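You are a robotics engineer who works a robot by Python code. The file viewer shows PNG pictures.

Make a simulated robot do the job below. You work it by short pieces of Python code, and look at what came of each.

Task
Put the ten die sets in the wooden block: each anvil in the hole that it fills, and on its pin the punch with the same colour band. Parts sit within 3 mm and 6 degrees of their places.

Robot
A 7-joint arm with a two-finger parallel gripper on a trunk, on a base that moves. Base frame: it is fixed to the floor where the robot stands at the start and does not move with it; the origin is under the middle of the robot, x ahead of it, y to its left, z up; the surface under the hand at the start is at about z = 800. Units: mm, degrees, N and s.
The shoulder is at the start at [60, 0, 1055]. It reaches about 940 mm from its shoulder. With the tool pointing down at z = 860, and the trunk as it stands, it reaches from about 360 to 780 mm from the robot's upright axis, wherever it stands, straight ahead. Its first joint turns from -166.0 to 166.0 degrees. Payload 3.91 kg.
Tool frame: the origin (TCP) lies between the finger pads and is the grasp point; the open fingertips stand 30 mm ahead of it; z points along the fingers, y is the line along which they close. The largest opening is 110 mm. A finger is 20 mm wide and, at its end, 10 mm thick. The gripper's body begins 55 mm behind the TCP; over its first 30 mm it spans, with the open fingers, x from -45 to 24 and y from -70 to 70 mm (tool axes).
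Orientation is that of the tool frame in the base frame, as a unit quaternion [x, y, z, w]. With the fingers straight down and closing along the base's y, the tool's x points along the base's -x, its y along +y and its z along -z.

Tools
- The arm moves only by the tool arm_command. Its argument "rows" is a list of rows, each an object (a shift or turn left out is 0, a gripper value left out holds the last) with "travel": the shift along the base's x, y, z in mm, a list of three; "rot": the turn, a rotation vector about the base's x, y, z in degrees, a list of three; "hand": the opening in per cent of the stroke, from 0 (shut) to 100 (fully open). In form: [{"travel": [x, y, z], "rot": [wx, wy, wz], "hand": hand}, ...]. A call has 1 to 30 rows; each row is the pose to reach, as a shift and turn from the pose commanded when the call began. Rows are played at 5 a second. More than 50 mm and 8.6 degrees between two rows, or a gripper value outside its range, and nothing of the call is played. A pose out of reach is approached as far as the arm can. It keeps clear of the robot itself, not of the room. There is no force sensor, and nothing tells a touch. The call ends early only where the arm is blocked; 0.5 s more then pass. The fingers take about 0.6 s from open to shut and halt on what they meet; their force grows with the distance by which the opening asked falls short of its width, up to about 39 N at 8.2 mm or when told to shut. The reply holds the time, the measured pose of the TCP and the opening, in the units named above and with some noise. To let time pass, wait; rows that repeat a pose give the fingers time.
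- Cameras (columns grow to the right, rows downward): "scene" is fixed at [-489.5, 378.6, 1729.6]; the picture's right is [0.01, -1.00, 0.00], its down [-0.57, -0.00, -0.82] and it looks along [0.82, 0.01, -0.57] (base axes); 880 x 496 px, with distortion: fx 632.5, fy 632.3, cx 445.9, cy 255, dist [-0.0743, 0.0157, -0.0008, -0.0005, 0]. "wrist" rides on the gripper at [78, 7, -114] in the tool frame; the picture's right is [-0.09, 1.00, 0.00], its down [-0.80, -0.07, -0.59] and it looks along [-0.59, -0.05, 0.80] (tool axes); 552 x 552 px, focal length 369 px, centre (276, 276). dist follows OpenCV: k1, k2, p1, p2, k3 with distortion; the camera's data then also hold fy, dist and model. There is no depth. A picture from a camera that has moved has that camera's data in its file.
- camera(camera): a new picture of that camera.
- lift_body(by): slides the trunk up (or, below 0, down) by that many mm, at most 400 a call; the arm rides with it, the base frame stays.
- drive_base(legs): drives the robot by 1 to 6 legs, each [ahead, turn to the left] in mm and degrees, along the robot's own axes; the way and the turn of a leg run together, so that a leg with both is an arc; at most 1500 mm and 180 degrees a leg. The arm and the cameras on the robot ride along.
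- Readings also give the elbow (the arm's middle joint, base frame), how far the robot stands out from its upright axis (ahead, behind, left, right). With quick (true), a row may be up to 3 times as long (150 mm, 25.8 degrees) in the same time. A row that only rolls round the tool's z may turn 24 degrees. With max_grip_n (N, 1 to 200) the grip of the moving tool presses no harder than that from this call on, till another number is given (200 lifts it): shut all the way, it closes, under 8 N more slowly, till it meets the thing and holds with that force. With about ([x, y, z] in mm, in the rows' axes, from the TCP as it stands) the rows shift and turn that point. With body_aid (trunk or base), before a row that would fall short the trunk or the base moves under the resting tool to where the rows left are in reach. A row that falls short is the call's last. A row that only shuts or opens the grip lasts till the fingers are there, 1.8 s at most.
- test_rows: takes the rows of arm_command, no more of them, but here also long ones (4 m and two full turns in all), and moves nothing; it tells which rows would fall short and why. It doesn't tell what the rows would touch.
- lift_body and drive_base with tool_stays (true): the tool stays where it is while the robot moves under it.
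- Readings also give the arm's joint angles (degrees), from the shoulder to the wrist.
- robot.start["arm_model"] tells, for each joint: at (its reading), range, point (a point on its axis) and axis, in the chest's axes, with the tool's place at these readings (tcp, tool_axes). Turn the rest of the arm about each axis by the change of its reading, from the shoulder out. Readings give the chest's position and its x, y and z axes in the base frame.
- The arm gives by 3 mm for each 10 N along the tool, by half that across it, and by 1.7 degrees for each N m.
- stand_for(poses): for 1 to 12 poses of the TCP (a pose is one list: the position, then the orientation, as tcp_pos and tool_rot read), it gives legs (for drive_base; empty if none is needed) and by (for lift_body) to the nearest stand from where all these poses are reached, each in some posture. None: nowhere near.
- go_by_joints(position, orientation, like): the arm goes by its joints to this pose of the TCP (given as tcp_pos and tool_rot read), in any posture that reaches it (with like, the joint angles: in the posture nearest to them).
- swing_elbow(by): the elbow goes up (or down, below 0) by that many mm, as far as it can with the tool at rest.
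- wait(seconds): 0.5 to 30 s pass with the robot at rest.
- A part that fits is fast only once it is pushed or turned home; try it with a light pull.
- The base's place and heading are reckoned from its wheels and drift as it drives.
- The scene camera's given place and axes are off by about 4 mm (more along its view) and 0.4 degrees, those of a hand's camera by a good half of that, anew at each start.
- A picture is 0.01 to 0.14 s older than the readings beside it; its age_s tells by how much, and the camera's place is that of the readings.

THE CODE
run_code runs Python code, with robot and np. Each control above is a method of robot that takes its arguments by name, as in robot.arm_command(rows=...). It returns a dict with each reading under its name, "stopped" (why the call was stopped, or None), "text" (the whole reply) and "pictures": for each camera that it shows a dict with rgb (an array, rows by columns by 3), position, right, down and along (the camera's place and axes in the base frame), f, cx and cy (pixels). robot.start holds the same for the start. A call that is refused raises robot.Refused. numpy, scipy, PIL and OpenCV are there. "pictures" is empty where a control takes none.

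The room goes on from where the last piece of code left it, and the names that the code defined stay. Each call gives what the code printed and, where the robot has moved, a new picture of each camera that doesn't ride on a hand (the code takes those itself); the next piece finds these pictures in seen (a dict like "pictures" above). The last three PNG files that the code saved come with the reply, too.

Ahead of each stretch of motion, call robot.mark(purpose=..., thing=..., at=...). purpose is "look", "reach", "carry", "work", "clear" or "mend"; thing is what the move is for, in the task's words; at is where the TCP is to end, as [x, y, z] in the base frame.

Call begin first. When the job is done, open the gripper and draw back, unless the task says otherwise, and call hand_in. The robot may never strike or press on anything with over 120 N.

Request:
begin()

```text
The code runs in /workdir/runs/start0.
clock: 0.0
tcp_pos: [404.5, 75.9, 1118.3]
tool_rot: [0.0, 1.0, 0.0, 0.001]
finger_gap: 110.0
joint angles: [-5.8, -2.7, 6.4, 117.7, 0.3, 65.1, 12.0]
elbow: [78.7, 4.1, 1437.8]
trunk travel left (down, up): [-500.0, 110.0]
robot x, y, heading: [3.0, -1.5, 0.1]
stands out: [453.0, 250.0, 262.0, 258.0]
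chest position: [0.0, -0.9, 1055.7]
chest axes: [[1.0, 0.0, 0.0], [0.0, 1.0, -0.0001], [0.0, 0.0001, 1.0]]
at 0 s; pictures: scene
```

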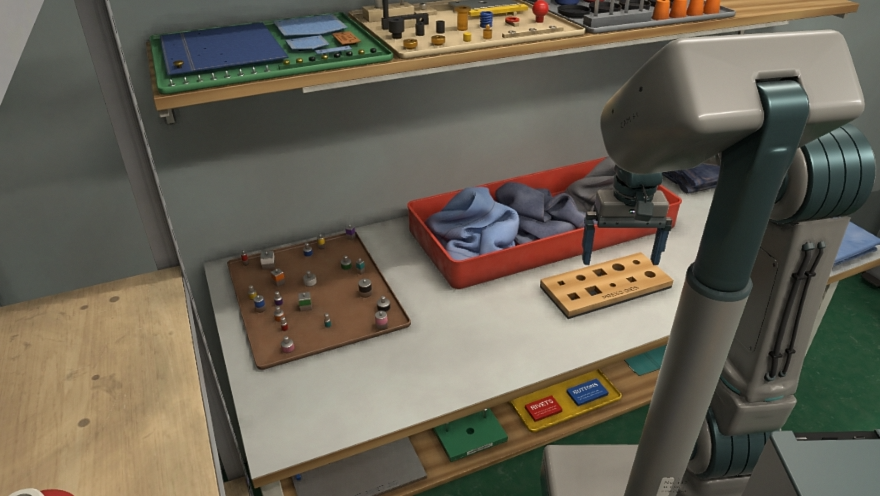

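```python
import json, cv2
from PIL import Image
print({k:v for k,v in robot.start.items() if k not in('pictures',)})
s=robot.camera(camera='scene'); w=robot.camera(camera='wrist')
print(s['text']); print(w['text'])
sp=s['pictures']['scene']; wp=w['pictures']['wrist']
print({k:v for k,v in sp.items() if k!='rgb'});print({k:v for k,v in wp.items() if k!='rgb'})
def save(a,name,sc=1,box=None):
    im=Image.fromarray(np.asarray(a).astype(np.uint8))
    if box: im=im.crop(box)
    im=im.resize((int(im.width*sc),int(im.height*sc)),Image.BICUBIC); im.save(name)
save(sp['rgb'],'a.png',6,(215,210,425,380))
save(sp['rgb'],'b.png',7,(525,235,690,330))
save(wp['rgb'],'c.png',2)
```

```text
{'stopped': None, 'text': 'clock: 0.0\ntcp_pos: [404.5, 75.9, 1118.3]\ntool_rot: [0.0, 1.0, 0.0, 0.001]\nfinger_gap: 110.0\njoint angles: [-5.8, -2.7, 6.4, 117.7, 0.3, 65.1, 12.0]\nelbow: [78.7, 4.1, 1437.8]\ntrunk travel left (down, up): [-500.0, 110.0]\nrobot x, y, heading: [3.0, -1.5, 0.1]\nstands out: [453.0, 250.0, 262.0, 258.0]\nchest position: [0.0, -0.9, 1055.7]\nchest axes: [[1.0, 0.0, 0.0], [0.0, 1.0, -0.0001], [0.0, 0.0001, 1.0]]', 'clock': 0.0, 'tcp_pos': [404.5, 75.9, 1118.3], 'tool_rot': [0.0, 1.0, 0.0, 0.001], 'finger_gap': 110.0, 'joint angles': [-5.8, -2.7, 6.4, 117.7, 0.3, 65.1, 12.0], 'elbow': [78.7, 4.1, 1437.8], 'trunk travel left (down, up)': [-500.0, 110.0], 'robot x, y, heading': [3.0, -1.5, 0.1], 'stands out': [453.0, 250.0, 262.0, 258.0], 'chest position': [0.0, -0.9, 1055.7], 'chest axes': [[1.0, 0.0, 0.0], [0.0, 1.0, -0.0001], [0.0, 0.0001, 1.0]], 'arm_model': {'at': [-5.82, -2.75, 6.37, 117.66, 0.33, 65.06, 12.03], 'range': [[-164.0, 164.0], [-84.0, 118.0], [-147.0, 147.0], [2.0, 147.0], [-164.0, 164.0], [-115.0, 115.0], [-172.0, 172.0]], 'point': [[60.0, -0.1, -159.9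], [60.0, -0.1, 0.1], [54.5, -0.7, 113.9], [78.8, 6.0, 381.4], [193.6, 30.7, 368.5], [404.7, 75.7, 268.2], [404.7, 75.7, 198.2]], 'axis': [[0.0, 0.0001, -1.0], [-0.1014, 0.9948, 0.0001], [-0.0477, -0.005, 0.9989], [-0.2109, 0.9775, -0.0052], [0.8869, 0.1891, -0.4215], [-0.2085, 0.978, 0.0], [0.0001, 0.0001, -1.0]], 'slides': [False, False, False, False, False, False, False], 'tcp': [404.7, 75.7, 63.2], 'tool_axes': [[-1.0, -0.0001, -0.0001], [-0.0001, 1.0, 0.0001], [0.0001, 0.0001, -1.0]]}}
taken
taken
{'position': array([-489.5,  378.6, 1729.6]), 'right': array([ 0.0079, -1.    ,  0.    ]), 'down': array([-0.5743, -0.0045, -0.8186]), 'along': array([ 0.8186,  0.0065, -0.5743]), 'f': 632.5, 'cx': 445.9, 'cy': 255.0, 'fy': 632.3, 'dist': array([-0.0743,  0.0157, -0.0008, -0.0005,  0.    ]), 'model': 'radial', 'age_s': 0.062}
{'position': array([ 327.3,   82.6, 1232.5]), 'right': array([ 0.0874,  0.9961, -0.0014]), 'down': array([ 0.8011, -0.0694,  0.5945]), 'along': array([ 0.592 , -0.0531, -0.8042]), 'f': 369.1, 'cx': 276.0, 'cy': 276.0, 'age_s': 0.025}
at 0 s; pictures: a.png, b.png, c.png
```

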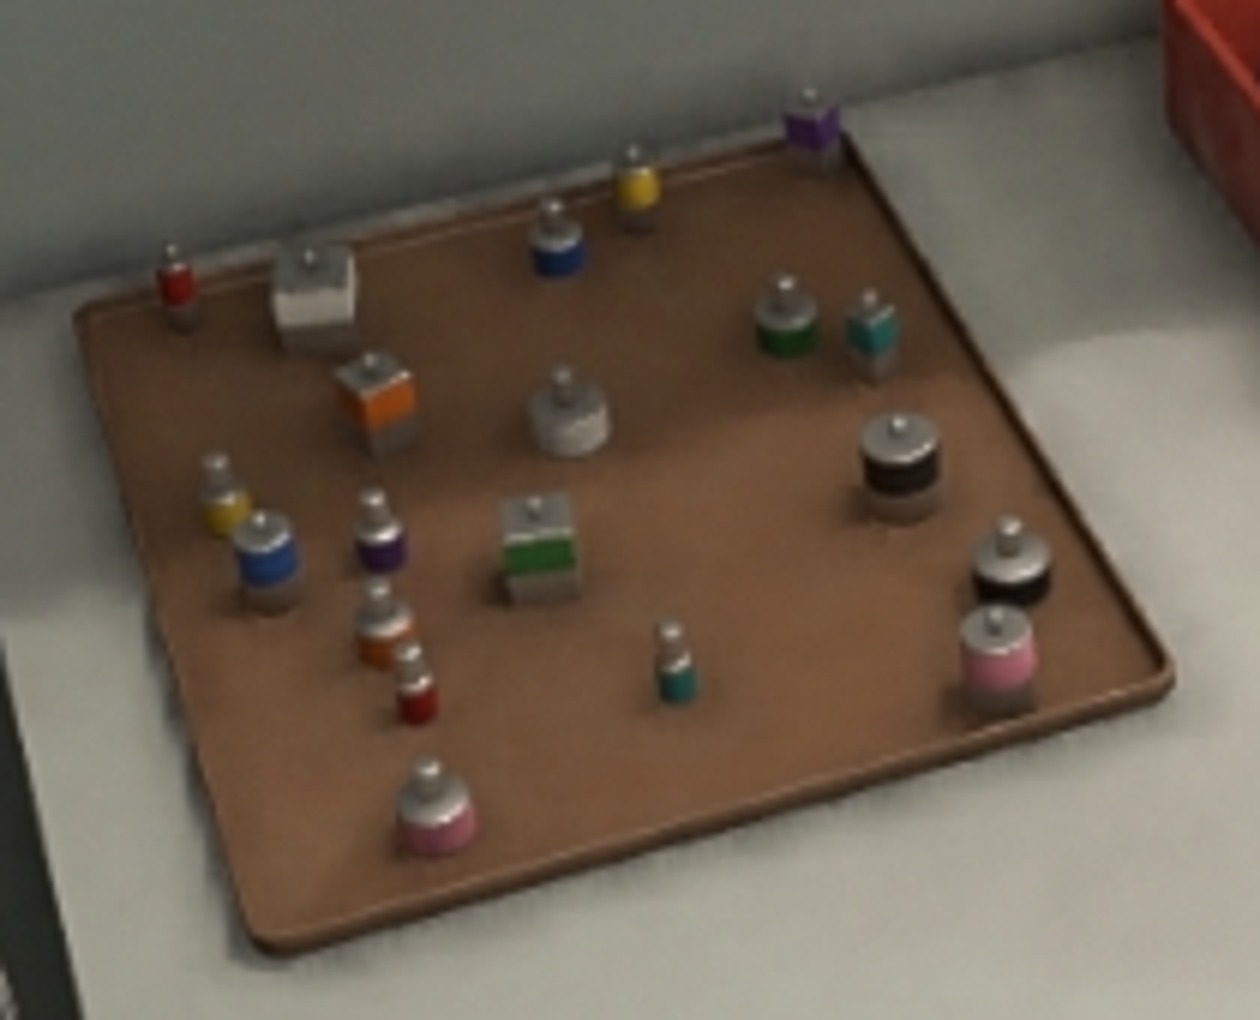

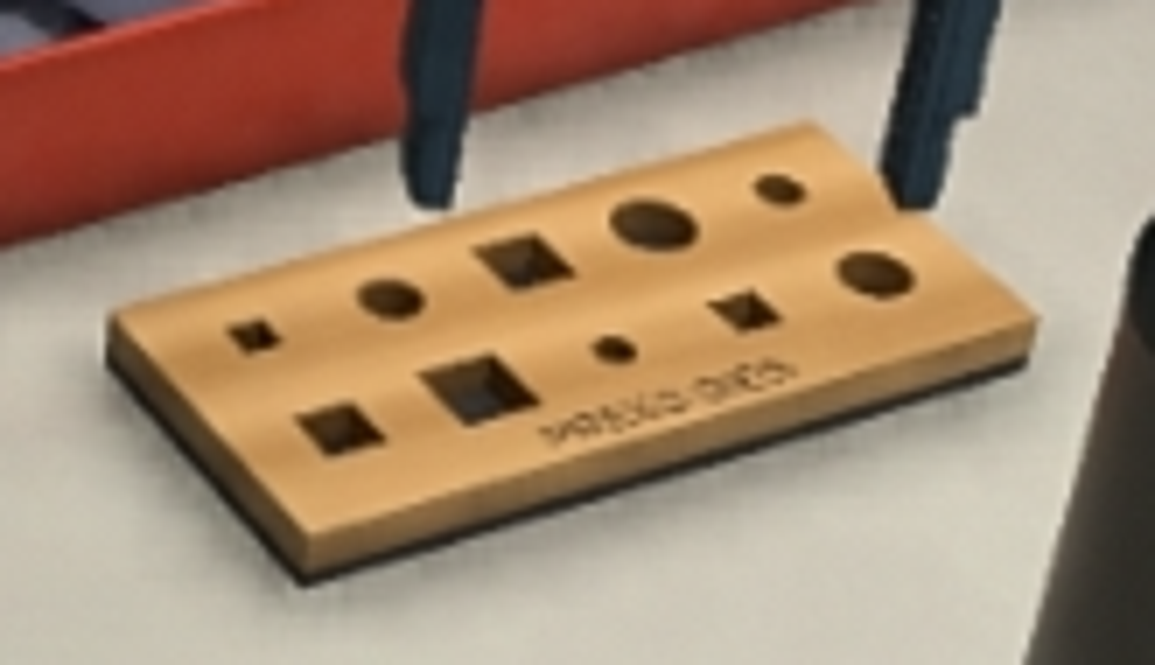

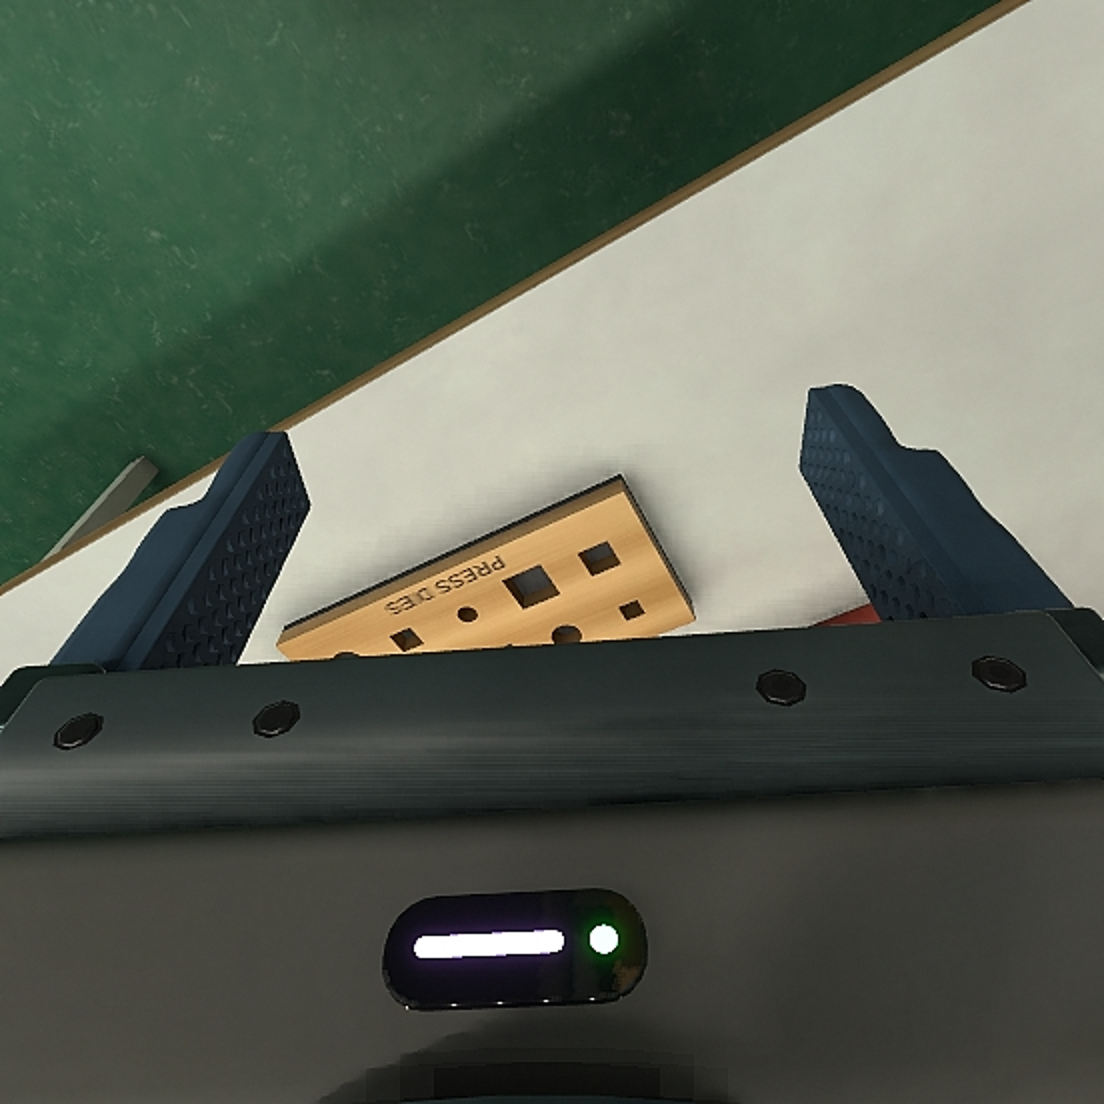

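```python
from scipy.spatial.transform import Rotation as R
from scipy.optimize import least_squares
np.set_printoptions(precision=1,suppress=True,linewidth=160)
def Kd(p):
    K=np.array([[p['f'],0,p['cx']],[0,p.get('fy',p['f']),p['cy']],[0,0,1.]]); d=np.array(p.get('dist',np.zeros(5)),float); return K,d
def Rc(p):
    M=np.array([p['right'],p['down'],p['along']]).T
    u,_,v=np.linalg.svd(M); return u@v
def ray(p,uv):
    K,d=Kd(p); n=cv2.undistortPoints(np.array(uv,float).reshape(-1,1,2),K,d).reshape(-1,2)
    r=(Rc(p)@np.c_[n,np.ones(len(n))].T).T; return r/np.linalg.norm(r,axis=1)[:,None]
def hit(p,uv,z):
    r=ray(p,uv); o=np.array(p['position']); t=(z-o[2])/r[:,2]; return o+r*t[:,None]
def proj(p,X):
    K,d=Kd(p); X=np.array(X,float).reshape(-1,3); c=(X-np.array(p['position']))@Rc(p)
    return cv2.projectPoints(c,np.zeros(3),np.zeros(3),K,d)[0].reshape(-1,2)
def tri(obs):
    A=np.zeros((3,3));b=np.zeros(3)
    for p,uv in obs:
        r=ray(p,uv)[0];M=np.eye(3)-np.outer(r,r);A+=M;b+=M@np.array(p['position'])
    X=np.linalg.solve(A,b); return X,[proj(p,X)[0]-uv for p,uv in obs]
A=lambda x,y:(215+x/6-.5,210+y/6-.5)
B=lambda x,y:(525+x/7-.5,235+y/7-.5)
C=lambda x,y:(x/2-.5,y/2-.5)
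for n,b,c in [('sq near left',(341,428),(599,558)),('big',(479,390),(530,586)),('r small',(615,350),(468,614)),('sq',(744,311),(406,639)),('sqs',(254,336),(631,609)),('cornNL',(310,540),(624,488)),('cornFL',(110,318),(694,622)),('cornNR',(1040,317),(277,643))]:
    print(n,tri([(sp,B(*b)),(wp,C(*c))]))
print('tray',hit(sp,[A(80,315),A(845,130),A(1172,680),A(270,950)],805))
print('table',hit(sp,[(252,478),(660,345),(205,263)],800))
print('redbin',hit(sp,[(408,205),(453,266),(681,200),(606,159)],860))
base={'Ared':(183,322),'Awhite':(318,335),'Aorange':(385,435),'Ayellow':(638,218),'Apurple':(813,160),'Ateal':(873,367),'Ablack':(900,500),'Apink':(998,695),'Agreen':(541,583),'Ablue':(270,597),'Pblue':(559,264),'Pgreen':(788,340),'Pwhite':(572,437),'Pyellow':(229,522),'Ppurple':(381,558),'Porange':(386,652),'Pred':(417,712),'Ppink':(438,836),'Pteal':(677,692),'Pblack':(1011,592)}
for k,v in base.items(): print(k,hit(sp,A(*v),803))
```

```text
sq near left (array([643.1,  90.9, 818.6]), [array([1.7, 1.3]), array([2.9, 2.1])])
big (array([663.6,  40.7, 818.9]), [array([2.1, 1.2]), array([3.4, 1.8])])
r small (array([679.9,  -7. , 824.7]), [array([1.9, 0.7]), array([3. , 1.1])])
sq (array([690.1, -52.5, 834.8]), [array([2.4, 0.3]), array([3.8, 0.4])])
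sqs (array([697.2, 112. , 814.2]), [array([1.5, 1.6]), array([2.5, 2.4])])
cornNL (array([586.3, 109.9, 819. ]), [array([1.7, 1.2]), array([2.9, 1.9])])
cornFL (array([721. , 159.2, 805. ]), [array([0.7, 1.1]), array([1.3, 1.6])])
cornNR (array([ 669.2, -141. ,  850.6]), [array([ 1.1, -0.5]), array([ 1.9, -0.8])])
tray [[793.  939.6 805. ]
 [938.2 633.9 805. ]
 [566.6 466.7 805. ]
 [423.6 766.6 805. ]]
table [[ 164.   717.4  800. ]
 [ 502.5  -73.1  800. ]
 [ 795.  1000.3  800. ]]
redbin [[ 984.2  492.6  860. ]
 [ 705.4  371.5  860. ]
 [1019.8 -260.1  860. ]
 [1268.6 -100.7  860. ]]
Ared [[791.1 895.4 803. ]]
Awhite [[782.4 835.8 803. ]]
Aorange [[714.3 792.1 803. ]]
Ayellow [[870.3 716.  803. ]]
Apurple [[916.7 645.6 803. ]]
Ateal [[762.2 600.4 803. ]]
Ablack [[674.6 579.4 803. ]]
Apink [[559.9 530.4 803. ]]
Agreen [[622.2 711.2 803. ]]
Ablue [[612.5 813.7 803. ]]
Pblue [[835. 744. 803.]]
Pgreen [[780.7 638.1 803. ]]
Pwhite [[713.8 716.1 803. ]]
Pyellow [[657.8 841.2 803. ]]
Ppurple [[636.5 776.2 803. ]]
Porange [[581.2 761.9 803. ]]
Pred [[547.9 743.  803. ]]
Ppink [[482.6 721.5 803. ]]
Pteal [[560.2 649.  803. ]]
Pblack [[618.9 530.8 803. ]]
at 0 s; pictures: none, as the robot has not moved
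```

```python
def avg(cam,n=8):
    ps=[robot.camera(camera=cam)['pictures'][cam] for _ in range(n)]
    p=dict(ps[0]); p['rgb']=np.mean([q['rgb'].astype(float) for q in ps],0)
    for k in('position','right','down','along'): p[k]=np.mean([q[k] for q in ps],0)
    return p
sp0=avg('scene',12); wp0=avg('wrist',6)
save(sp0['rgb'],'a.png',3.5,(480,200,880,496))
save(sp0['rgb'],'b.png',3,(90,0,520,496))
print(hit(wp0,[C(1000,0),C(270,425),C(0,585),C(1030,0)],800))
print(hit(sp0,[(252,478),(450,412),(660,343),(205,263),(300,240),(400,218),(880,250)],800))
for z in (200,250,300,350,400): print(z,hit(sp0,[(545,447),(640,445)],z))
print(robot.stand_for(poses=[[917,646,850,0,1,0,0]]))
print(robot.stand_for(poses=[[917,646,850,0,1,0,0],[791,895,850,0,1,0,0]]))
print(robot.stand_for(poses=[[917,646,850,0,1,0,0],[791,895,850,0,1,0,0],[690,-100,860,0,1,0,0]]))
```

```text
[[ 342.8  290.9  800. ]
 [ 527.5 -119.2  800. ]
 [ 639.6 -363.8  800. ]
 [ 344.   304.9  800. ]]
[[ 164.   717.4  800. ]
 [ 316.7  377.2  800. ]
 [ 508.7  -74.7  800. ]
 [ 795.  1000.3  800. ]
 [ 901.8  777.5  800. ]
 [1014.5  518.7  800. ]
 [ 866.8 -774.2  800. ]]
200 [[ 703.7   94.8  200. ]
 [ 709.4 -190.   200. ]]
250 [[ 664.7  104.1  250. ]
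 [ 670.2 -171.4  250. ]]
300 [[ 625.7  113.4  300. ]
 [ 631.1 -152.8  300. ]]
350 [[ 586.7  122.7  350. ]
 [ 591.9 -134.3  350. ]]
400 [[ 547.6  131.9  400. ]
 [ 552.7 -115.7  400. ]]
{'stopped': None, 'text': 'legs: [[0.0, 38.7], [480.2, 0.0], [0.0, -38.7]]\nby: 100.0', 'legs': [[0.0, 38.7], [480.2, 0.0], [0.0, -38.7]], 'by': 100.0, 'pictures': {}}
{'stopped': None, 'text': 'legs: [[0.0, 45.0], [530.3, 0.0], [0.0, -30.0]]\nby: 100.0', 'legs': [[0.0, 45.0], [530.3, 0.0], [0.0, -30.0]], 'by': 100.0, 'pictures': {}}
{'stopped': None, 'text': 'legs: [[0.0, 45.0], [530.3, 0.0], [0.0, -30.0]]\nby: 100.0', 'legs': [[0.0, 45.0], [530.3, 0.0], [0.0, -30.0]], 'by': 100.0, 'pictures': {}}
at 0 s; pictures: scene, a.png, b.png
```

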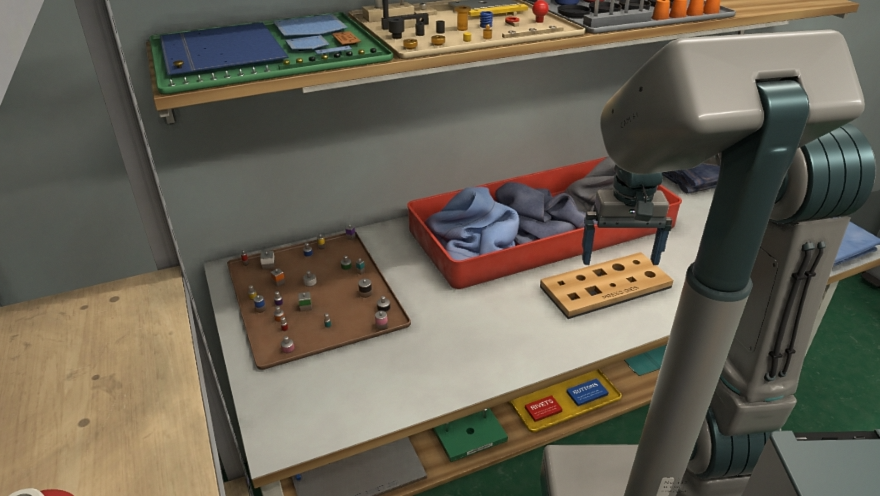

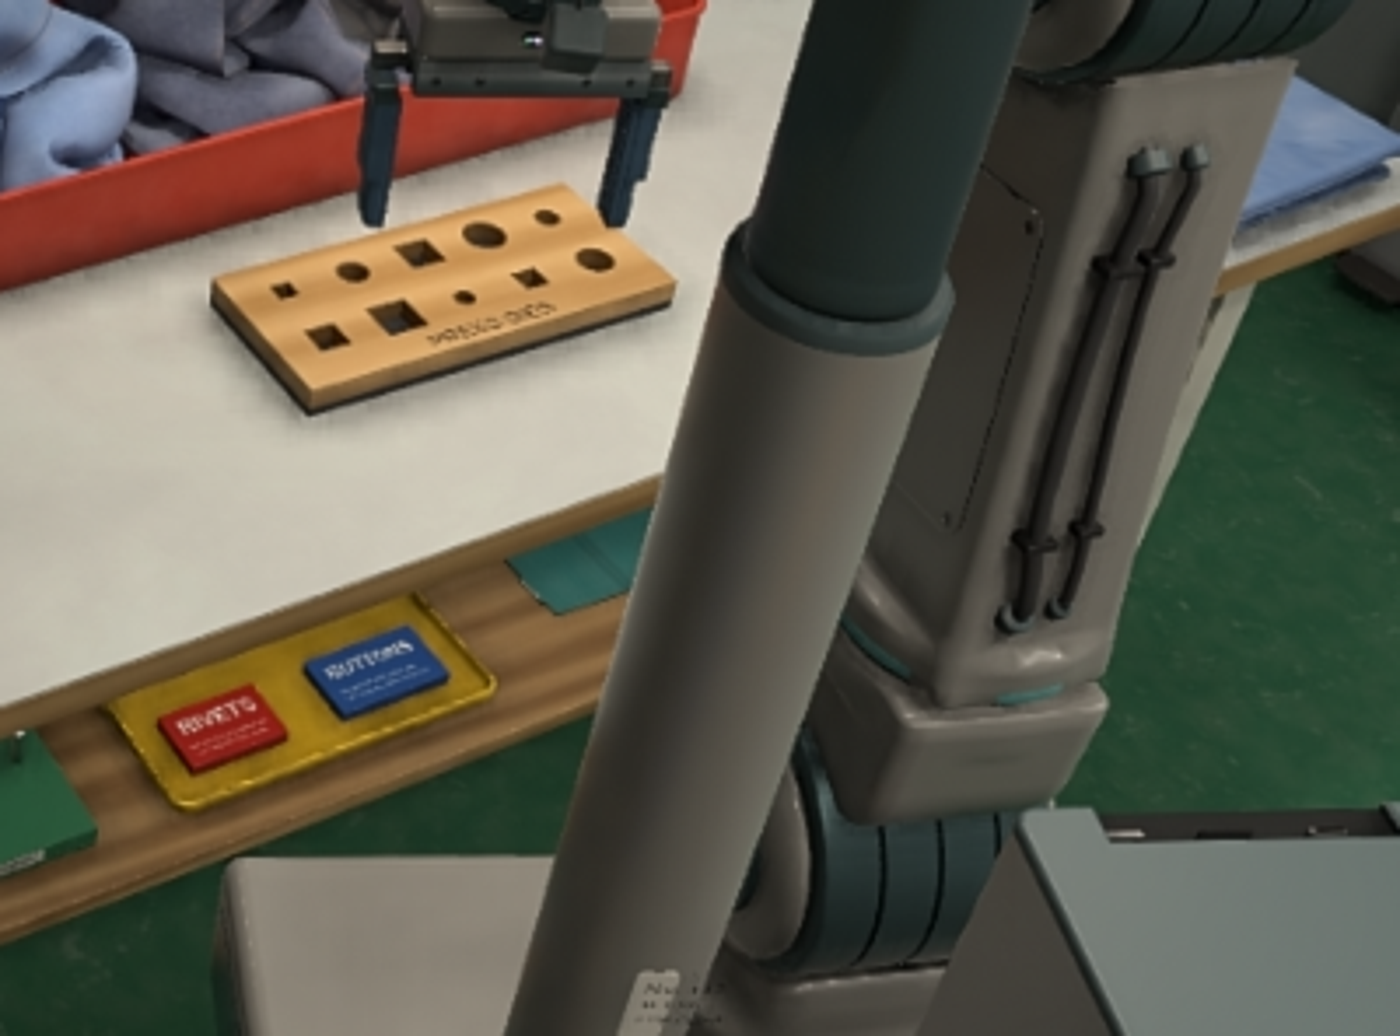

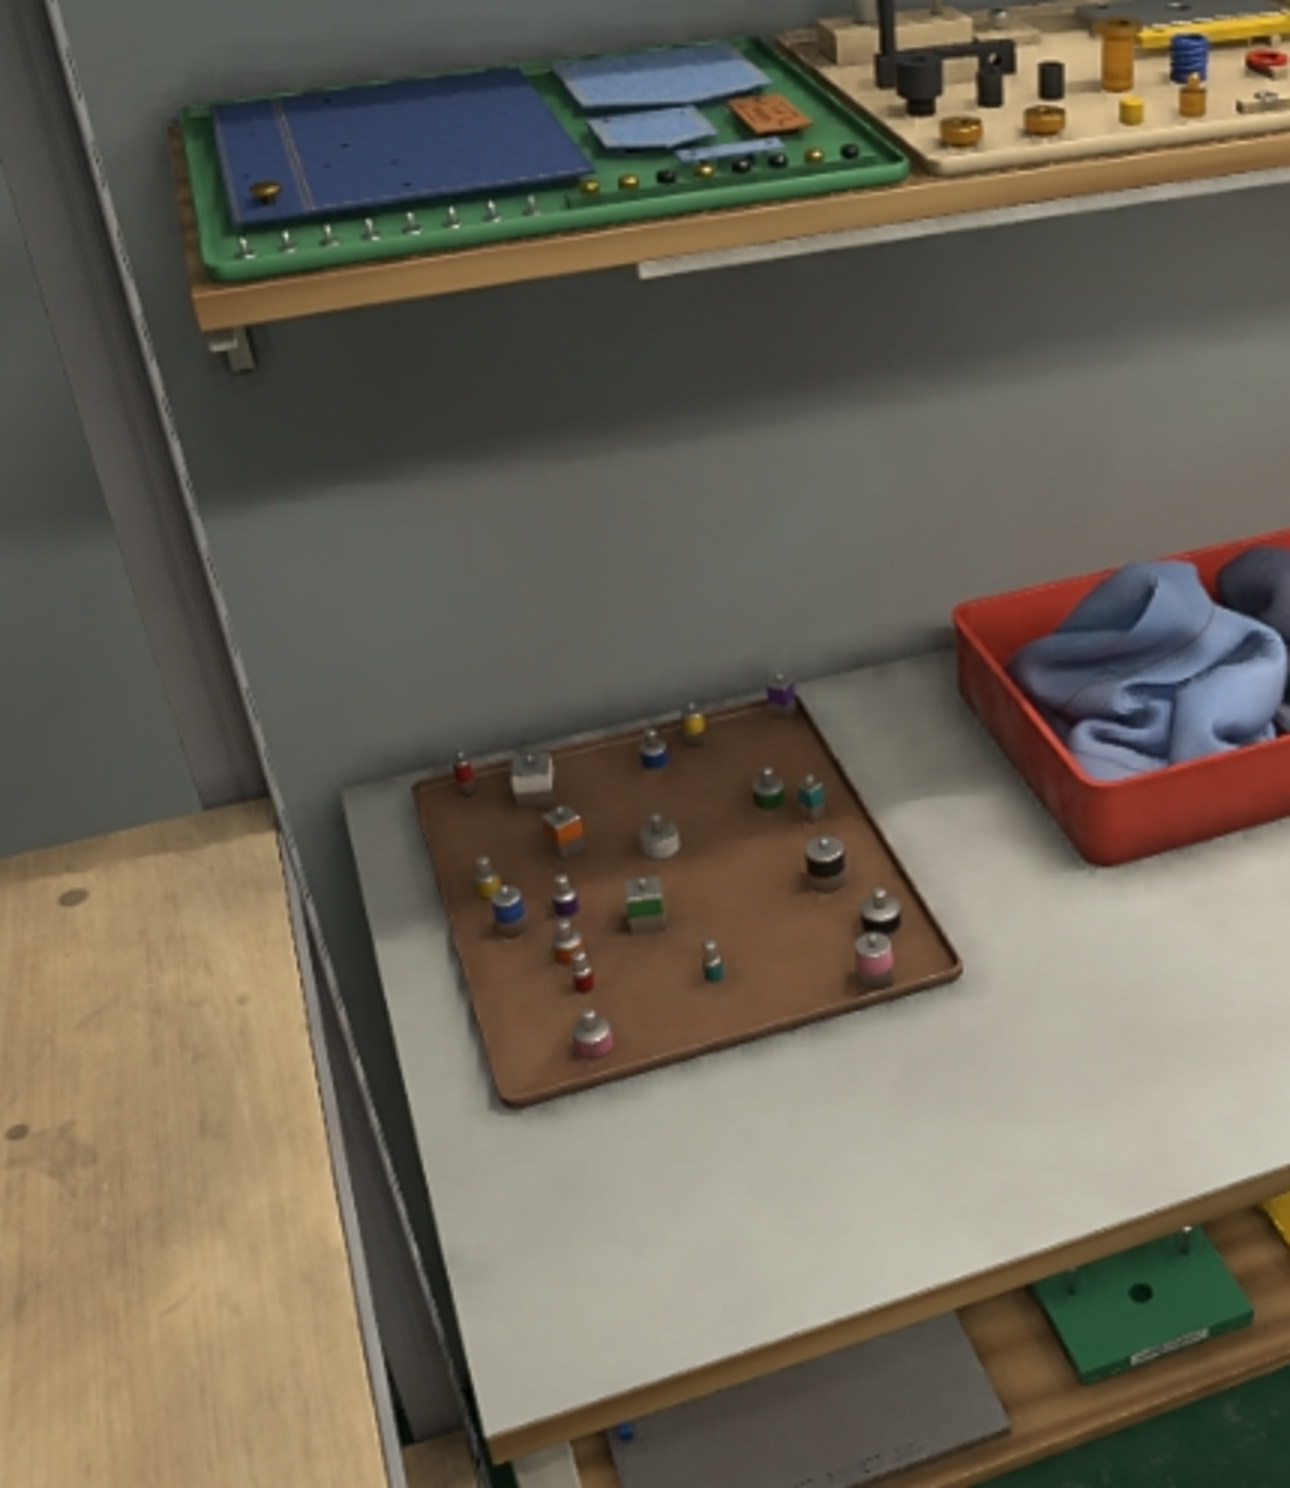

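```python
p0=np.array([404.5,75.9,1118.3])
def T(pts,rot=(0,0,0)):
    try:
        r=robot.test_rows(rows=[{'travel':list(map(float,np.array(p)-p0)),'rot':list(rot)} for p in pts]); return r
    except robot.Refused as e: return {'text':'REF '+str(e)}
r=T([(400,0,900),(400,0,700),(400,0,500)]);print(r)
for x in (350,300,250,200):
    r=T([(x,150,z) for z in (1050,1000,950,900,850,800,750,700,650,600)]);print(x,r['text'])
```

```text
{'stopped': None, 'text': 'every row is in reach', 'every row is in reach': '', 'pictures': {}}
350 every row is in reach
300 every row is in reach
250 would fall short: row 3, 4, 5, 6, 7, 8, 9, 10 (row 3: joint 4 at its end (1 is at the shoulder); short by 46.0 mm and 0.0 degrees; another posture of the arm reaches the last pose; with body_aid the robot looks for a place from which the rows are in reach)
200 would fall short: row 2, 3, 4, 5, 6, 7, 8, 9, 10 (row 2: joint 4 at its end (1 is at the shoulder); short by 46.0 mm and 0.0 degrees; the last pose is in reach with the trunk moved by 50.0 mm; with body_aid the robot looks for a place from which the rows are in reach)
at 0 s; pictures: scene
```

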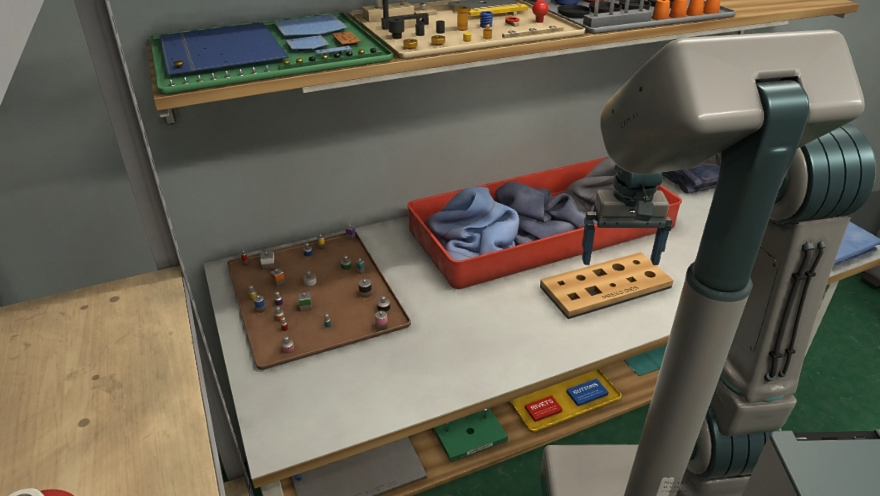

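```python
for x,y in ((400,0),(350,0),(320,0),(300,150),(280,200),(250,250),(200,300),(150,320),(100,330)):
    r=T([(300,150,1050)]+[(x,y,z) for z in (1000,900,800,700,600,500,450,400,350,300,250,200)]);print(x,y,r['text'])
```

```text
400 0 would fall short: row 12, 13 (row 12: joint 2 at its end (1 is at the shoulder); short by 36.0 mm and 0.0 degrees; the last pose is in reach with the trunk moved by -100.0 mm; with body_aid the robot looks for a place from which the rows are in reach)
350 0 would fall short: row 12, 13 (row 12: joint 2 at its end (1 is at the shoulder); short by 36.0 mm and 0.0 degrees; the last pose is in reach with the trunk moved by -100.0 mm; with body_aid the robot looks for a place from which the rows are in reach)
320 0 would fall short: row 3, 4, 5, 6, 7, 8, 9, 12, 13 (row 3: joint 4 at its end (1 is at the shoulder); short by 58.0 mm and 0.0 degrees; the last pose is in reach with the trunk moved by -100.0 mm; with body_aid the robot looks for a place from which the rows are in reach)
300 150 would fall short: row 12, 13 (row 12: joint 2 at its end (1 is at the shoulder); short by 37.0 mm and 0.0 degrees; the last pose is in reach with the trunk moved by -100.0 mm; with body_aid the robot looks for a place from which the rows are in reach)
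280 200 would fall short: row 12, 13 (row 12: the arm would meet the robot's body; short by 51.0 mm and 0.0 degrees; the last pose is in reach with the trunk moved by -100.0 mm; with body_aid the robot looks for a place from which the rows are in reach)
250 250 would fall short: row 12, 13 (row 12: joint 2 at its end (1 is at the shoulder); short by 39.0 mm and 0.0 degrees; no clear posture reaches the last pose from here; it does with the base -100.0 mm ahead and 0.0 to the left and the trunk moved by -150.0; with body_aid the robot looks for a place from which the rows are in reach)
200 300 would fall short: row 11, 12, 13 (row 11: the arm would meet the robot's body; short by 11.0 mm and 0.0 degrees; the last pose is in reach with the trunk moved by -150.0 mm; with body_aid the robot looks for a place from which the rows are in reach)
150 320 would fall short: row 11, 12, 13 (row 11: the arm would meet the robot's body; short by 33.0 mm and 0.0 degrees; the last pose is in reach with the trunk moved by -150.0 mm; with body_aid the robot looks for a place from which the rows are in reach)
100 330 would fall short: row 11, 12, 13 (row 11: the arm would meet the robot's body; short by 33.0 mm and 0.0 degrees; the last pose is in reach with the trunk moved by -150.0 mm; with body_aid the robot looks for a place from which the rows are in reach)
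at 0 s; pictures: scene
```

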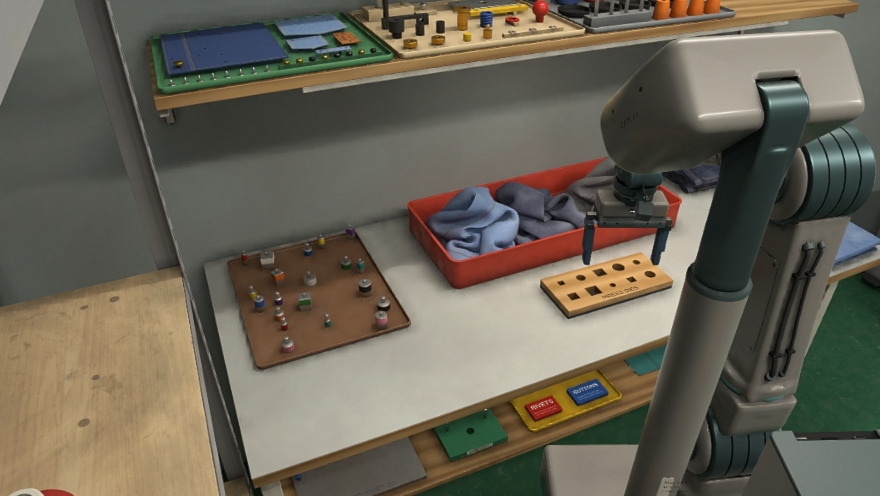

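```python
def T2(poses):
    rows=[{'travel':list(map(float,np.array(p)-p0)),'rot':list(map(float,r))} for p,r in poses]
    try: return robot.test_rows(rows=rows)['text']
    except robot.Refused as e: return 'REF '+str(e)
import re
for y in (0,150):
  for z in (950,900,860,820,780,740,700,650,600,500):
    xs=list(range(300,-1,-20))
    t=T2([((400,y,z),(0,60,0))]+[((x,y,z),(0,70,0)) for x in xs])
    m=re.search(r'\(row (\d+): ([^;]*); short by ([\d.]+)',t)
    print(y,z,(xs[int(m.group(1))-2] if int(m.group(1))>1 else 'first',m.group(2),m.group(3)) if m else t)
```

```text
0 950 (140, 'joint 4 at its end (1 is at the shoulder)', '10.0')
0 900 (200, "the arm would meet the robot's body", '4.0')
0 860 (200, "the arm would meet the robot's body", '5.0')
0 820 (200, "the arm would meet the robot's body", '5.0')
0 780 (140, "the arm would meet the robot's body", '10.0')
0 740 (100, "the arm would meet the robot's body", '4.0')
0 700 (80, "the arm would meet the robot's body", '23.0')
0 650 every row is in reach
0 600 every row is in reach
0 500 every row is in reach
150 950 (100, 'joint 4 at its end (1 is at the shoulder)', '5.0')
150 900 (200, "the arm would meet the robot's body", '4.0')
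150 860 (200, "the arm would meet the robot's body", '5.0')
150 820 (200, "the arm would meet the robot's body", '5.0')
150 780 (140, "the arm would meet the robot's body", '10.0')
150 740 (100, "the arm would meet the robot's body", '4.0')
150 700 (80, "the arm would meet the robot's body", '23.0')
150 650 every row is in reach
150 600 every row is in reach
150 500 every row is in reach
at 0 s; pictures: scene
```

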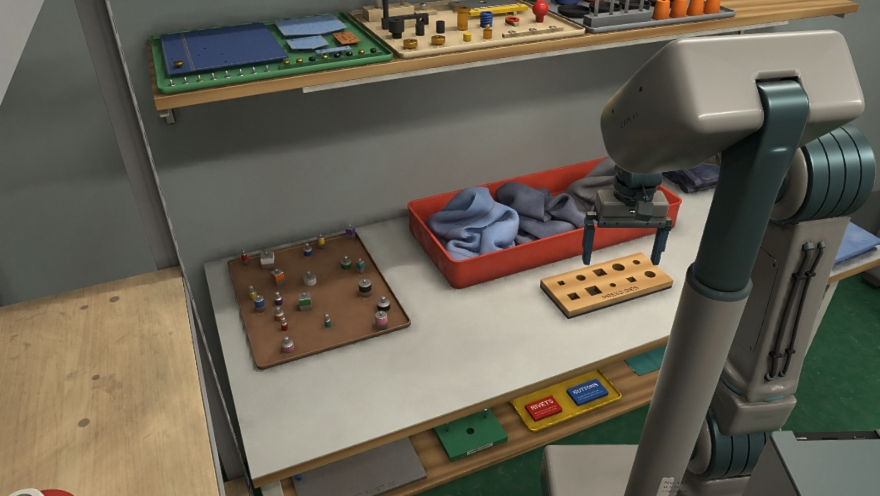

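```python
e=hit(sp0,[(252,478),(450,412),(660,343)],800); d=e[2]-e[0]; TH=np.degrees(np.arctan2(d[0],-d[1])); print('angle',TH)
U=np.array([np.cos(np.radians(TH)),np.sin(np.radians(TH)),0]);V=np.array([-U[1],U[0],0]);Z=np.array([0,0,1.])
RT=np.array([U,V,Z]).T
uv=lambda X:np.array(X)@RT
bs=lambda X:np.array(X)@RT.T
b3=lambda x,y:(90+x/3-.5,y/3-.5)
print('edge',uv(e)); print('back',uv(hit(sp0,[b3(343,790),b3(415,775),b3(830,672),b3(950,645)],800)))
def hitu(p,px,u):
    r=ray(p,px);o=p['position'];t=(u-o@U)/(r@U);return uv(o+r*t[:,None])
def hitv(p,px,v):
    r=ray(p,px);o=p['position'];t=(v-o@V)/(r@V);return uv(o+r*t[:,None])
for uw in(1125,1150):
    bl=hitu(sp0,[b3(172,125),b3(243,370)],uw);print('shelf back left, bracket',bl)
    f=uv(hit(sp0,[b3(193,293),b3(1290,135)],bl[0,2]));print('front',f, hitu(sp0,[b3(202,331),b3(640,262),b3(643,279),b3(1290,190)],f[0,0]))
print('neighbour',uv(hit(sp0,[b3(275,800),b3(400,1488),b3(0,858)],800)))
for k,v in base.items(): print(k,uv(hit(sp0,A(*v),803)))
print('tray',uv(hit(sp0,[A(80,315),A(845,130),A(1172,680),A(270,950)],808)))
print('block',uv(hit(sp0,[B(310,540),B(110,318),B(815,122),B(1040,317)],825)))
print('bin',uv(hit(sp0,[b3(1100,865),b3(958,690)],800)),hitu(sp0,[b3(1090,785)],810))
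for y in (0,100,200):
  for z in (650,500):
    xs=list(range(300,-161,-20))
    t=T2([((400,y,z),(0,60,0))]+[((x,y,z),(0,70,0)) for x in xs])
    m=re.search(r'\(row (\d+): ([^;]*); short by ([\d.]+)',t)
    print(y,z,(xs[int(m.group(1))-2] if int(m.group(1))>1 else 'first',m.group(2),m.group(3)) if m else t)
```

```text
angle 23.518292335187578
edge [[ 436.7  592.4  800. ]
 [ 440.9  219.5  800. ]
 [ 436.7 -271.5  800. ]]
back [[1130.   602.7  800. ]
 [1128.5  542.8  800. ]
 [1146.7  166.4  800. ]
 [1148.1   48.5  800. ]]
shelf back left, bracket [[1125.   601.5 1361.6]
 [1125.   595.4 1181. ]]
front [[ 779.3  597.8 1361.6]
 [ 789.1  -77.2 1361.6]] [[ 779.3  598.3 1340. ]
 [ 779.3  355.1 1341.2]
 [ 779.3  354.6 1330.8]
 [ 779.3  -74.2 1328.3]]
shelf back left, bracket [[1150.   602.5 1355.2]
 [1150.   596.3 1171.3]]
front [[ 798.3  598.8 1355.2]
 [ 808.2  -88.  1355.2]] [[ 798.3  599.3 1333.1]
 [ 798.3  351.8 1334.4]
 [ 798.3  351.3 1323.8]
 [ 798.3  -85.  1321.3]]
neighbour [[1137.8  658.   800. ]
 [ 420.1  644.2  800. ]
 [1142.6  876.1  800. ]]
Ared [[1082.7  505.3  803. ]]
Awhite [[1050.9  454.1  803. ]]
Aorange [[971.  441.3 803. ]]
Ayellow [[1083.7  309.2  803. ]]
Apurple [[1098.2  226.2  803. ]]
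Ateal [[938.5 246.4 803. ]]
Ablack [[849.8 262.1 803. ]]
Apink [[725.1 262.9 803. ]]
Agreen [[854.3 403.9 803. ]]
Ablue [[886.3 501.7 803. ]]
Pblue [[1062.6  349.   803. ]]
Pgreen [[970.5 273.5 803. ]]
Pwhite [[940.2 371.8 803. ]]
Pyellow [[938.8 508.9 803. ]]
Ppurple [[893.3 457.8 803. ]]
Porange [[837.  466.7 803. ]]
Pred [[798.9 462.7 803. ]]
Ppink [[730.4 469.  803. ]]
Pteal [[772.7 371.5 803. ]]
Pblack [[779.3 239.8 803. ]]
tray [[1097.5  545.1  808. ]
 [1108.6  207.9  808. ]
 [ 702.5  202.9  808. ]
 [ 691.1  533.9  808. ]]
block [[ 580.7 -127.5  825. ]
 [ 706.9 -127.4  825. ]
 [ 707.8 -421.2  825. ]
 [ 581.8 -420.   825. ]]
bin [[ 786.4   54.3  800. ]
 [1071.8   68.7  800. ]] [[810.   53.  862.3]]
0 650 (-80, "the arm would meet the robot's body", '22.0')
0 500 (-60, 'joint 2 at its end (1 is at the shoulder)', '20.0')
100 650 (-80, "the arm would meet the robot's body", '22.0')
100 500 (-80, "the arm would meet the robot's body", '21.0')
200 650 (-120, "the arm would meet the robot's body", '20.0')
200 500 (-140, "the arm would meet the robot's body", '20.0')
at 0 s; pictures: scene
```

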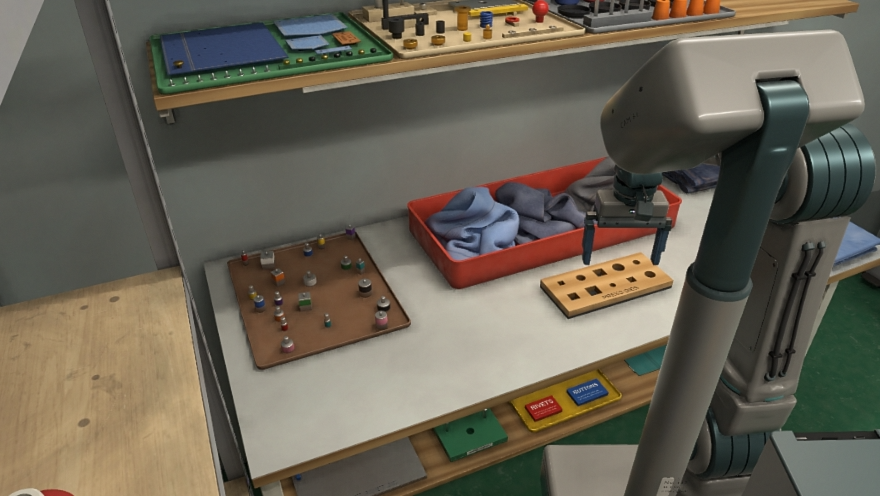

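```python
AM=robot.start['arm_model']; AX=np.array(AM['axis']);AX/=np.linalg.norm(AX,axis=1)[:,None];PT=np.array(AM['point']);Q0=np.array(AM['at']);RG=np.array(AM['range'])
def fk(q,allp=False):
    Rm=np.eye(3);t=np.zeros(3);pts=[]
    for i in range(7):
        pts.append(Rm@PT[i]+t)
        r=R.from_rotvec(AX[i]*np.radians(q[i]-Q0[i])).as_matrix()
        t=t+Rm@(PT[i]-r@PT[i]);Rm=Rm@r
    p=Rm@np.array(AM['tcp'])+t;Ro=Rm@np.array(AM['tool_axes']).T
    return (p,Ro,np.array(pts)) if allp else (p,Ro)
D0=np.diag([-1.,1,-1])
def ori(az,tilt):  # in the axes in which az is given
    return R.from_euler('z',az,degrees=True).as_matrix()@R.from_euler('y',-tilt,degrees=True).as_matrix()@D0
def ik(p,Ro,q0=None,j3=0):
    if q0 is None: q0=np.array([-np.degrees(np.arctan2(p[1],p[0]-60)),40,0,80,0,50,0.])
    f=lambda q:np.r_[fk(q)[0]-p,200*R.from_matrix(fk(q)[1]@Ro.T).as_rotvec(),0.05*(q[2]-j3)]
    s=least_squares(f,np.clip(q0,RG[:,0]+1,RG[:,1]-1),bounds=(RG[:,0],RG[:,1]));return s.x,np.linalg.norm(s.fun[:6])
P={k:uv(hit(sp0,A(*v),803))[0] for k,v in base.items()}
def shelfclear(pts):
    e=pts[3];f5=pts[4];w=pts[5]
    L=[e+(f5-e)*t for t in np.linspace(0,1,5)]+[f5+(w-f5)*t for t in np.linspace(0,1,12)]
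    return min(np.hypot(max(780-x[0],0),max(1320-x[2],0)) for x in L)
for u0,v0,dz in((262,200,0),(285,200,45),(310,200,50)):
    ch=np.array([u0,v0,1055+dz]);print('stand',ch)
    for k,tl in(('Ared',25),('Awhite',20),('Ayellow',20),('Apurple',40),('Aorange',0),('Aorange',15),('Pgreen',0),('Pgreen',15),('Ateal',0),('Pwhite',0),('Pyellow',0),('Agreen',0),('Apink',0),('Apink',15)):
        o=[]
        for h in(0,80):
            Ro=ori(np.degrees(np.arctan2(P[k][1]-v0,P[k][0]-u0-60)),tl);p=P[k]+[0,0,28+h]-22*Ro[:,2]
            q,e=ik(p-ch,Ro);pts=fk(q,True)[2]+ch;o.append((round(e),round(q[3]),pts[3].round(),round(shelfclear(pts))))
        print(k,tl,o)
print(robot.stand_for(poses=[list(bs([1500,200,900]))+[0,1,0,0]])['text'])
save(sp0['rgb'],'a.png',6,(150,330,330,496))
```

```text
stand [ 262  200 1055]
Ared 25 [(0, 31, array([ 673.,  341., 1105.]), 212), (0, 28, array([ 668.,  339., 1139.]), 163)]
Awhite 20 [(0, 50, array([ 666.,  320., 1168.]), 167), (0, 48, array([ 654.,  316., 1204.]), 118)]
Ayellow 20 [(0, 51, array([ 682.,  252., 1171.]), 162), (0, 49, array([ 668.,  250., 1208.]), 115)]
Apurple 40 [(0, 73, array([ 669.,  212., 1214.]), 142), (0, 73, array([ 646.,  211., 1257.]), 99)]
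Aorange 0 [(0, 51, array([ 661.,  326., 1178.]), 158), (0, 48, array([ 648.,  321., 1212.]), 110)]
Aorange 15 [(0, 72, array([ 636.,  317., 1237.]), 128), (0, 71, array([ 615.,  309., 1274.]), 89)]
Pgreen 0 [(0, 66, array([ 662.,  239., 1224.]), 124), (0, 64, array([ 642.,  236., 1260.]), 79)]
Pgreen 15 [(0, 84, array([ 637.,  236., 1268.]), 110), (0, 83, array([ 609.,  232., 1305.]), 75)]
Ateal 0 [(0, 77, array([ 647.,  224., 1254.]), 111), (0, 75, array([ 622.,  223., 1290.]), 71)]
Pwhite 0 [(0, 70, array([ 647.,  290., 1234.]), 124), (0, 68, array([ 626.,  284., 1270.]), 81)]
Pyellow 0 [(0, 52, array([ 644.,  361., 1181.]), 158), (0, 49, array([ 632.,  355., 1215.]), 113)]
Agreen 0 [(0, 90, array([ 605.,  308., 1287.]), 118), (0, 88, array([ 575.,  297., 1324.]), 92)]
Apink 0 [(0, 124, array([ 548.,  235., 1361.]), 158), (0, 123, array([ 490.,  226., 1397.]), 152)]
Apink 15 [(0, 135, array([ 530.,  232., 1374.]), 187), (0, 134, array([ 458.,  221., 1411.]), 194)]
stand [ 285  200 1100]
Ared 25 [(0, 44, array([ 692.,  344., 1168.]), 165), (0, 45, array([ 682.,  339., 1214.]), 113)]
Awhite 20 [(0, 58, array([ 688.,  323., 1214.]), 129), (0, 59, array([ 672.,  318., 1259.]), 81)]
Ayellow 20 [(0, 59, array([ 704.,  253., 1218.]), 120), (0, 60, array([ 687.,  251., 1263.]), 74)]
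Apurple 40 [(0, 78, array([ 697.,  212., 1247.]), 105), (0, 80, array([ 672.,  211., 1297.]), 66)]
Aorange 0 [(0, 59, array([ 682.,  330., 1225.]), 120), (0, 59, array([ 665.,  323., 1267.]), 72)]
Aorange 15 [(0, 78, array([ 662.,  322., 1274.]), 97), (0, 79, array([ 638.,  313., 1317.]), 57)]
Pgreen 0 [(0, 73, array([ 687.,  240., 1264.]), 88), (0, 73, array([ 664.,  237., 1307.]), 46)]
Pgreen 15 [(0, 89, array([ 667.,  238., 1301.]), 77), (0, 90, array([ 636.,  234., 1345.]), 46)]
Ateal 0 [(0, 83, array([ 675.,  226., 1290.]), 77), (0, 83, array([ 646.,  224., 1333.]), 38)]
Pwhite 0 [(0, 76, array([ 672.,  294., 1273.]), 90), (0, 76, array([ 648.,  287., 1315.]), 47)]
Pyellow 0 [(0, 60, array([ 665.,  366., 1226.]), 125), (0, 60, array([ 649.,  358., 1269.]), 76)]
Agreen 0 [(0, 95, array([ 635.,  316., 1319.]), 89), (0, 95, array([ 603.,  303., 1362.]), 67)]
Apink 0 [(0, 128, array([ 596.,  242., 1385.]), 123), (0, 128, array([ 533.,  231., 1431.]), 132)]
Apink 15 [(0, 139, array([ 587.,  240., 1393.]), 146), (0, 139, array([ 509.,  227., 1444.]), 173)]
stand [ 310  200 1105]
Ared 25 [(0, 55, array([ 709.,  345., 1203.]), 133), (0, 56, array([ 695.,  339., 1249.]), 86)]
Awhite 20 [(0, 66, array([ 704.,  325., 1241.]), 103), (0, 67, array([ 685.,  318., 1286.]), 59)]
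Ayellow 20 [(0, 68, array([ 721.,  254., 1245.]), 92), (0, 69, array([ 700.,  250., 1290.]), 51)]
Apurple 40 [(0, 85, array([ 716.,  212., 1266.]), 82), (0, 87, array([ 688.,  211., 1317.]), 48)]
Aorange 0 [(0, 67, array([ 698.,  331., 1250.]), 96), (0, 68, array([ 678.,  324., 1294.]), 52)]
Aorange 15 [(0, 84, array([ 679.,  324., 1292.]), 80), (0, 85, array([ 652.,  313., 1336.]), 41)]
Pgreen 0 [(0, 80, array([ 704.,  241., 1286.]), 67), (0, 81, array([ 677.,  238., 1329.]), 30)]
Pgreen 15 [(0, 95, array([ 685.,  239., 1318.]), 61), (0, 96, array([ 650.,  234., 1363.]), 31)]
Ateal 0 [(0, 89, array([ 692.,  226., 1308.]), 58), (0, 90, array([ 660.,  224., 1352.]), 22)]
Pwhite 0 [(0, 83, array([ 689.,  296., 1292.]), 71), (0, 83, array([ 661.,  288., 1336.]), 31)]
Pyellow 0 [(0, 68, array([ 680.,  368., 1251.]), 104), (0, 68, array([ 662.,  358., 1294.]), 57)]
Agreen 0 [(0, 100, array([ 652.,  319., 1333.]), 75), (0, 100, array([ 617.,  304., 1377.]), 56)]
Apink 0 [(0, 133, array([ 617.,  244., 1393.]), 107), (0, 133, array([ 549.,  232., 1441.]), 125)]
Apink 15 [(0, 143, array([ 612.,  243., 1398.]), 129), (0, 143, array([ 527.,  228., 1452.]), 165)]
legs: [[0.0, 45.0], [848.5, 0.0], [848.5, 0.0], [0.0, -45.0]]
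by: 0.0
at 0 s; pictures: scene, a.png
```

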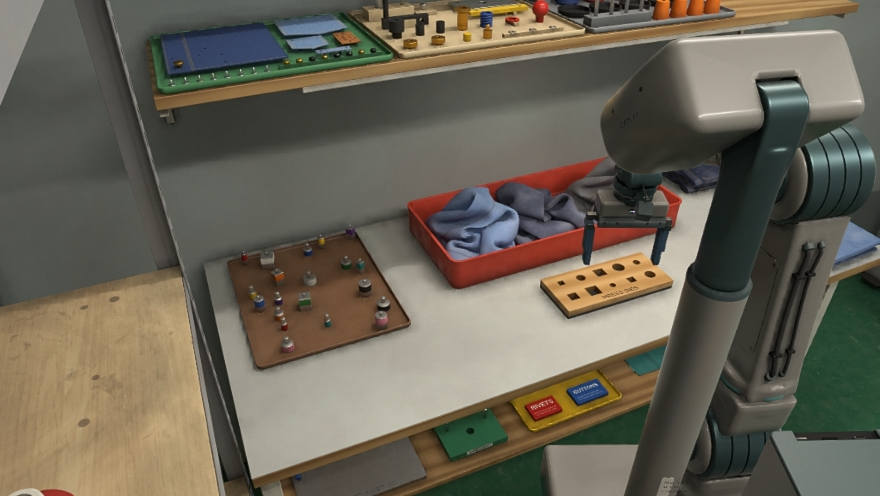

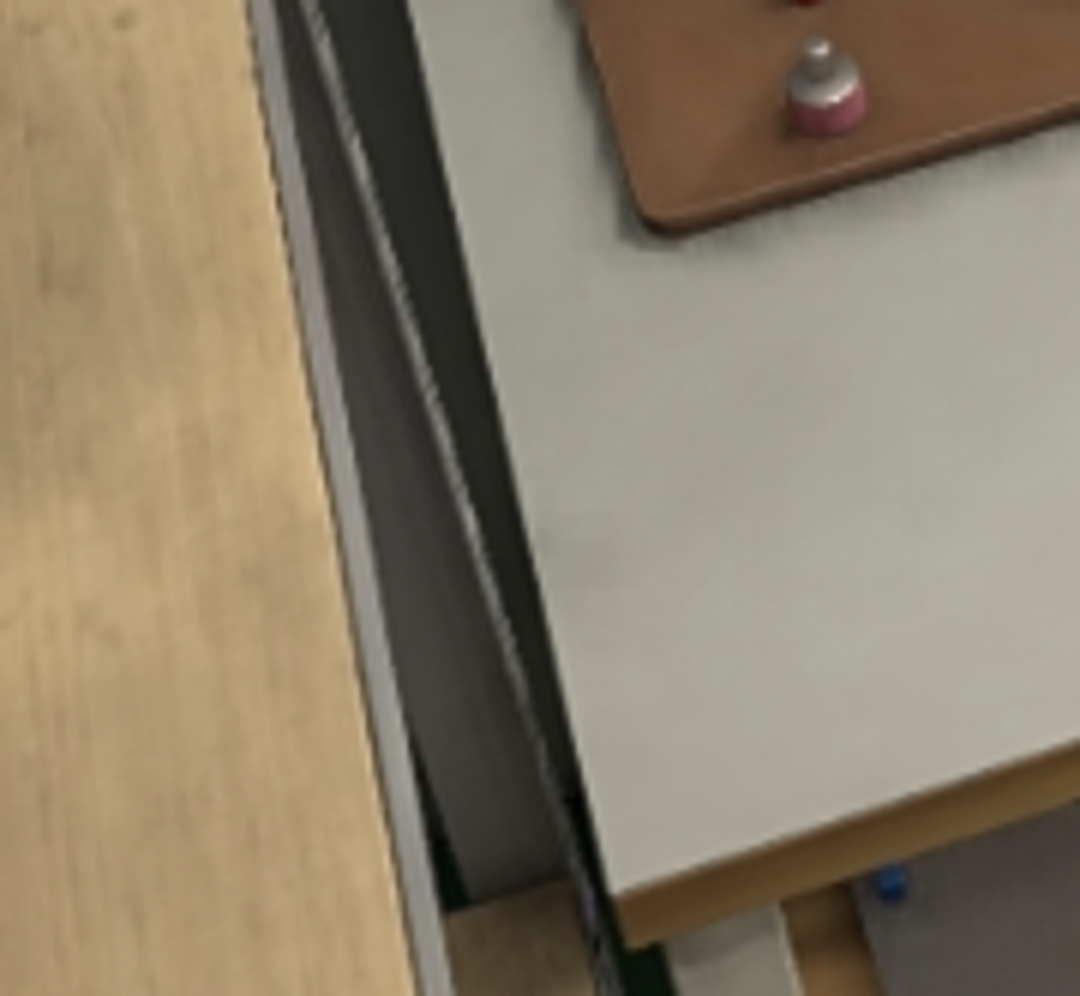

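```python
u0,v0=243,205
h=2*np.degrees(np.arctan2(v0,u0)); rr=u0/np.sin(np.radians(h)); legs=[[0,h+TH-0.1],[rr*np.radians(h),-h]]; print(legs)
robot.mark(purpose='reach',thing='the die parts on the tray',at=[float(x) for x in bs([u0+404,v0+76,1068])])
r=robot.lift_body(by=-50); print(r['text'])
r=robot.drive_base(legs=legs); print(r['text'])
w1=avg('wrist',6); save(w1['rgb'],'a.png',2.5,(0,0,552,345))
```

```text
[[0, np.float64(103.72168279839784)], [np.float64(345.5149519697663), np.float64(-80.30339046321025)]]
clock: 1.2
tcp_pos: [404.5, 76.4, 1067.6]
tool_rot: [0.0, 1.0, 0.0, 0.001]
finger_gap: 110.0
joint angles: [-4.9, -2.8, 7.3, 117.6, 0.4, 65.1, 12.0]
elbow: [77.2, 9.4, 1389.4]
trunk travel left (down, up): [-450.0, 160.0]
robot x, y, heading: [3.0, -1.5, 0.1]
stands out: [453.0, 250.0, 262.0, 258.0]
chest position: [0.5, -0.2, 1005.4]
chest axes: [[1.0, 0.0, 0.0], [0.0, 1.0, -0.0001], [0.0, 0.0001, 1.0]]
clock: 9.4
tcp_pos: [454.6, 535.1, 1069.0]
tool_rot: [-0.223, 0.975, 0.0, 0.0]
finger_gap: 110.0
joint angles: [-5.0, -2.8, 7.2, 117.6, 0.4, 65.1, 12.0]
elbow: [193.0, 331.9, 1388.1]
trunk travel left (down, up): [-450.0, 160.0]
robot x, y, heading: [122.8, 289.6, 25.7]
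stands out: [453.0, 251.0, 262.0, 258.0]
chest position: [124.2, 292.3, 1006.1]
chest axes: [[0.9007, 0.4343, -0.0001], [-0.4343, 0.9007, -0.0001], [0.0001, 0.0001, 1.0]]
cut short: leg 2
at 9 s; pictures: scene, a.png
```

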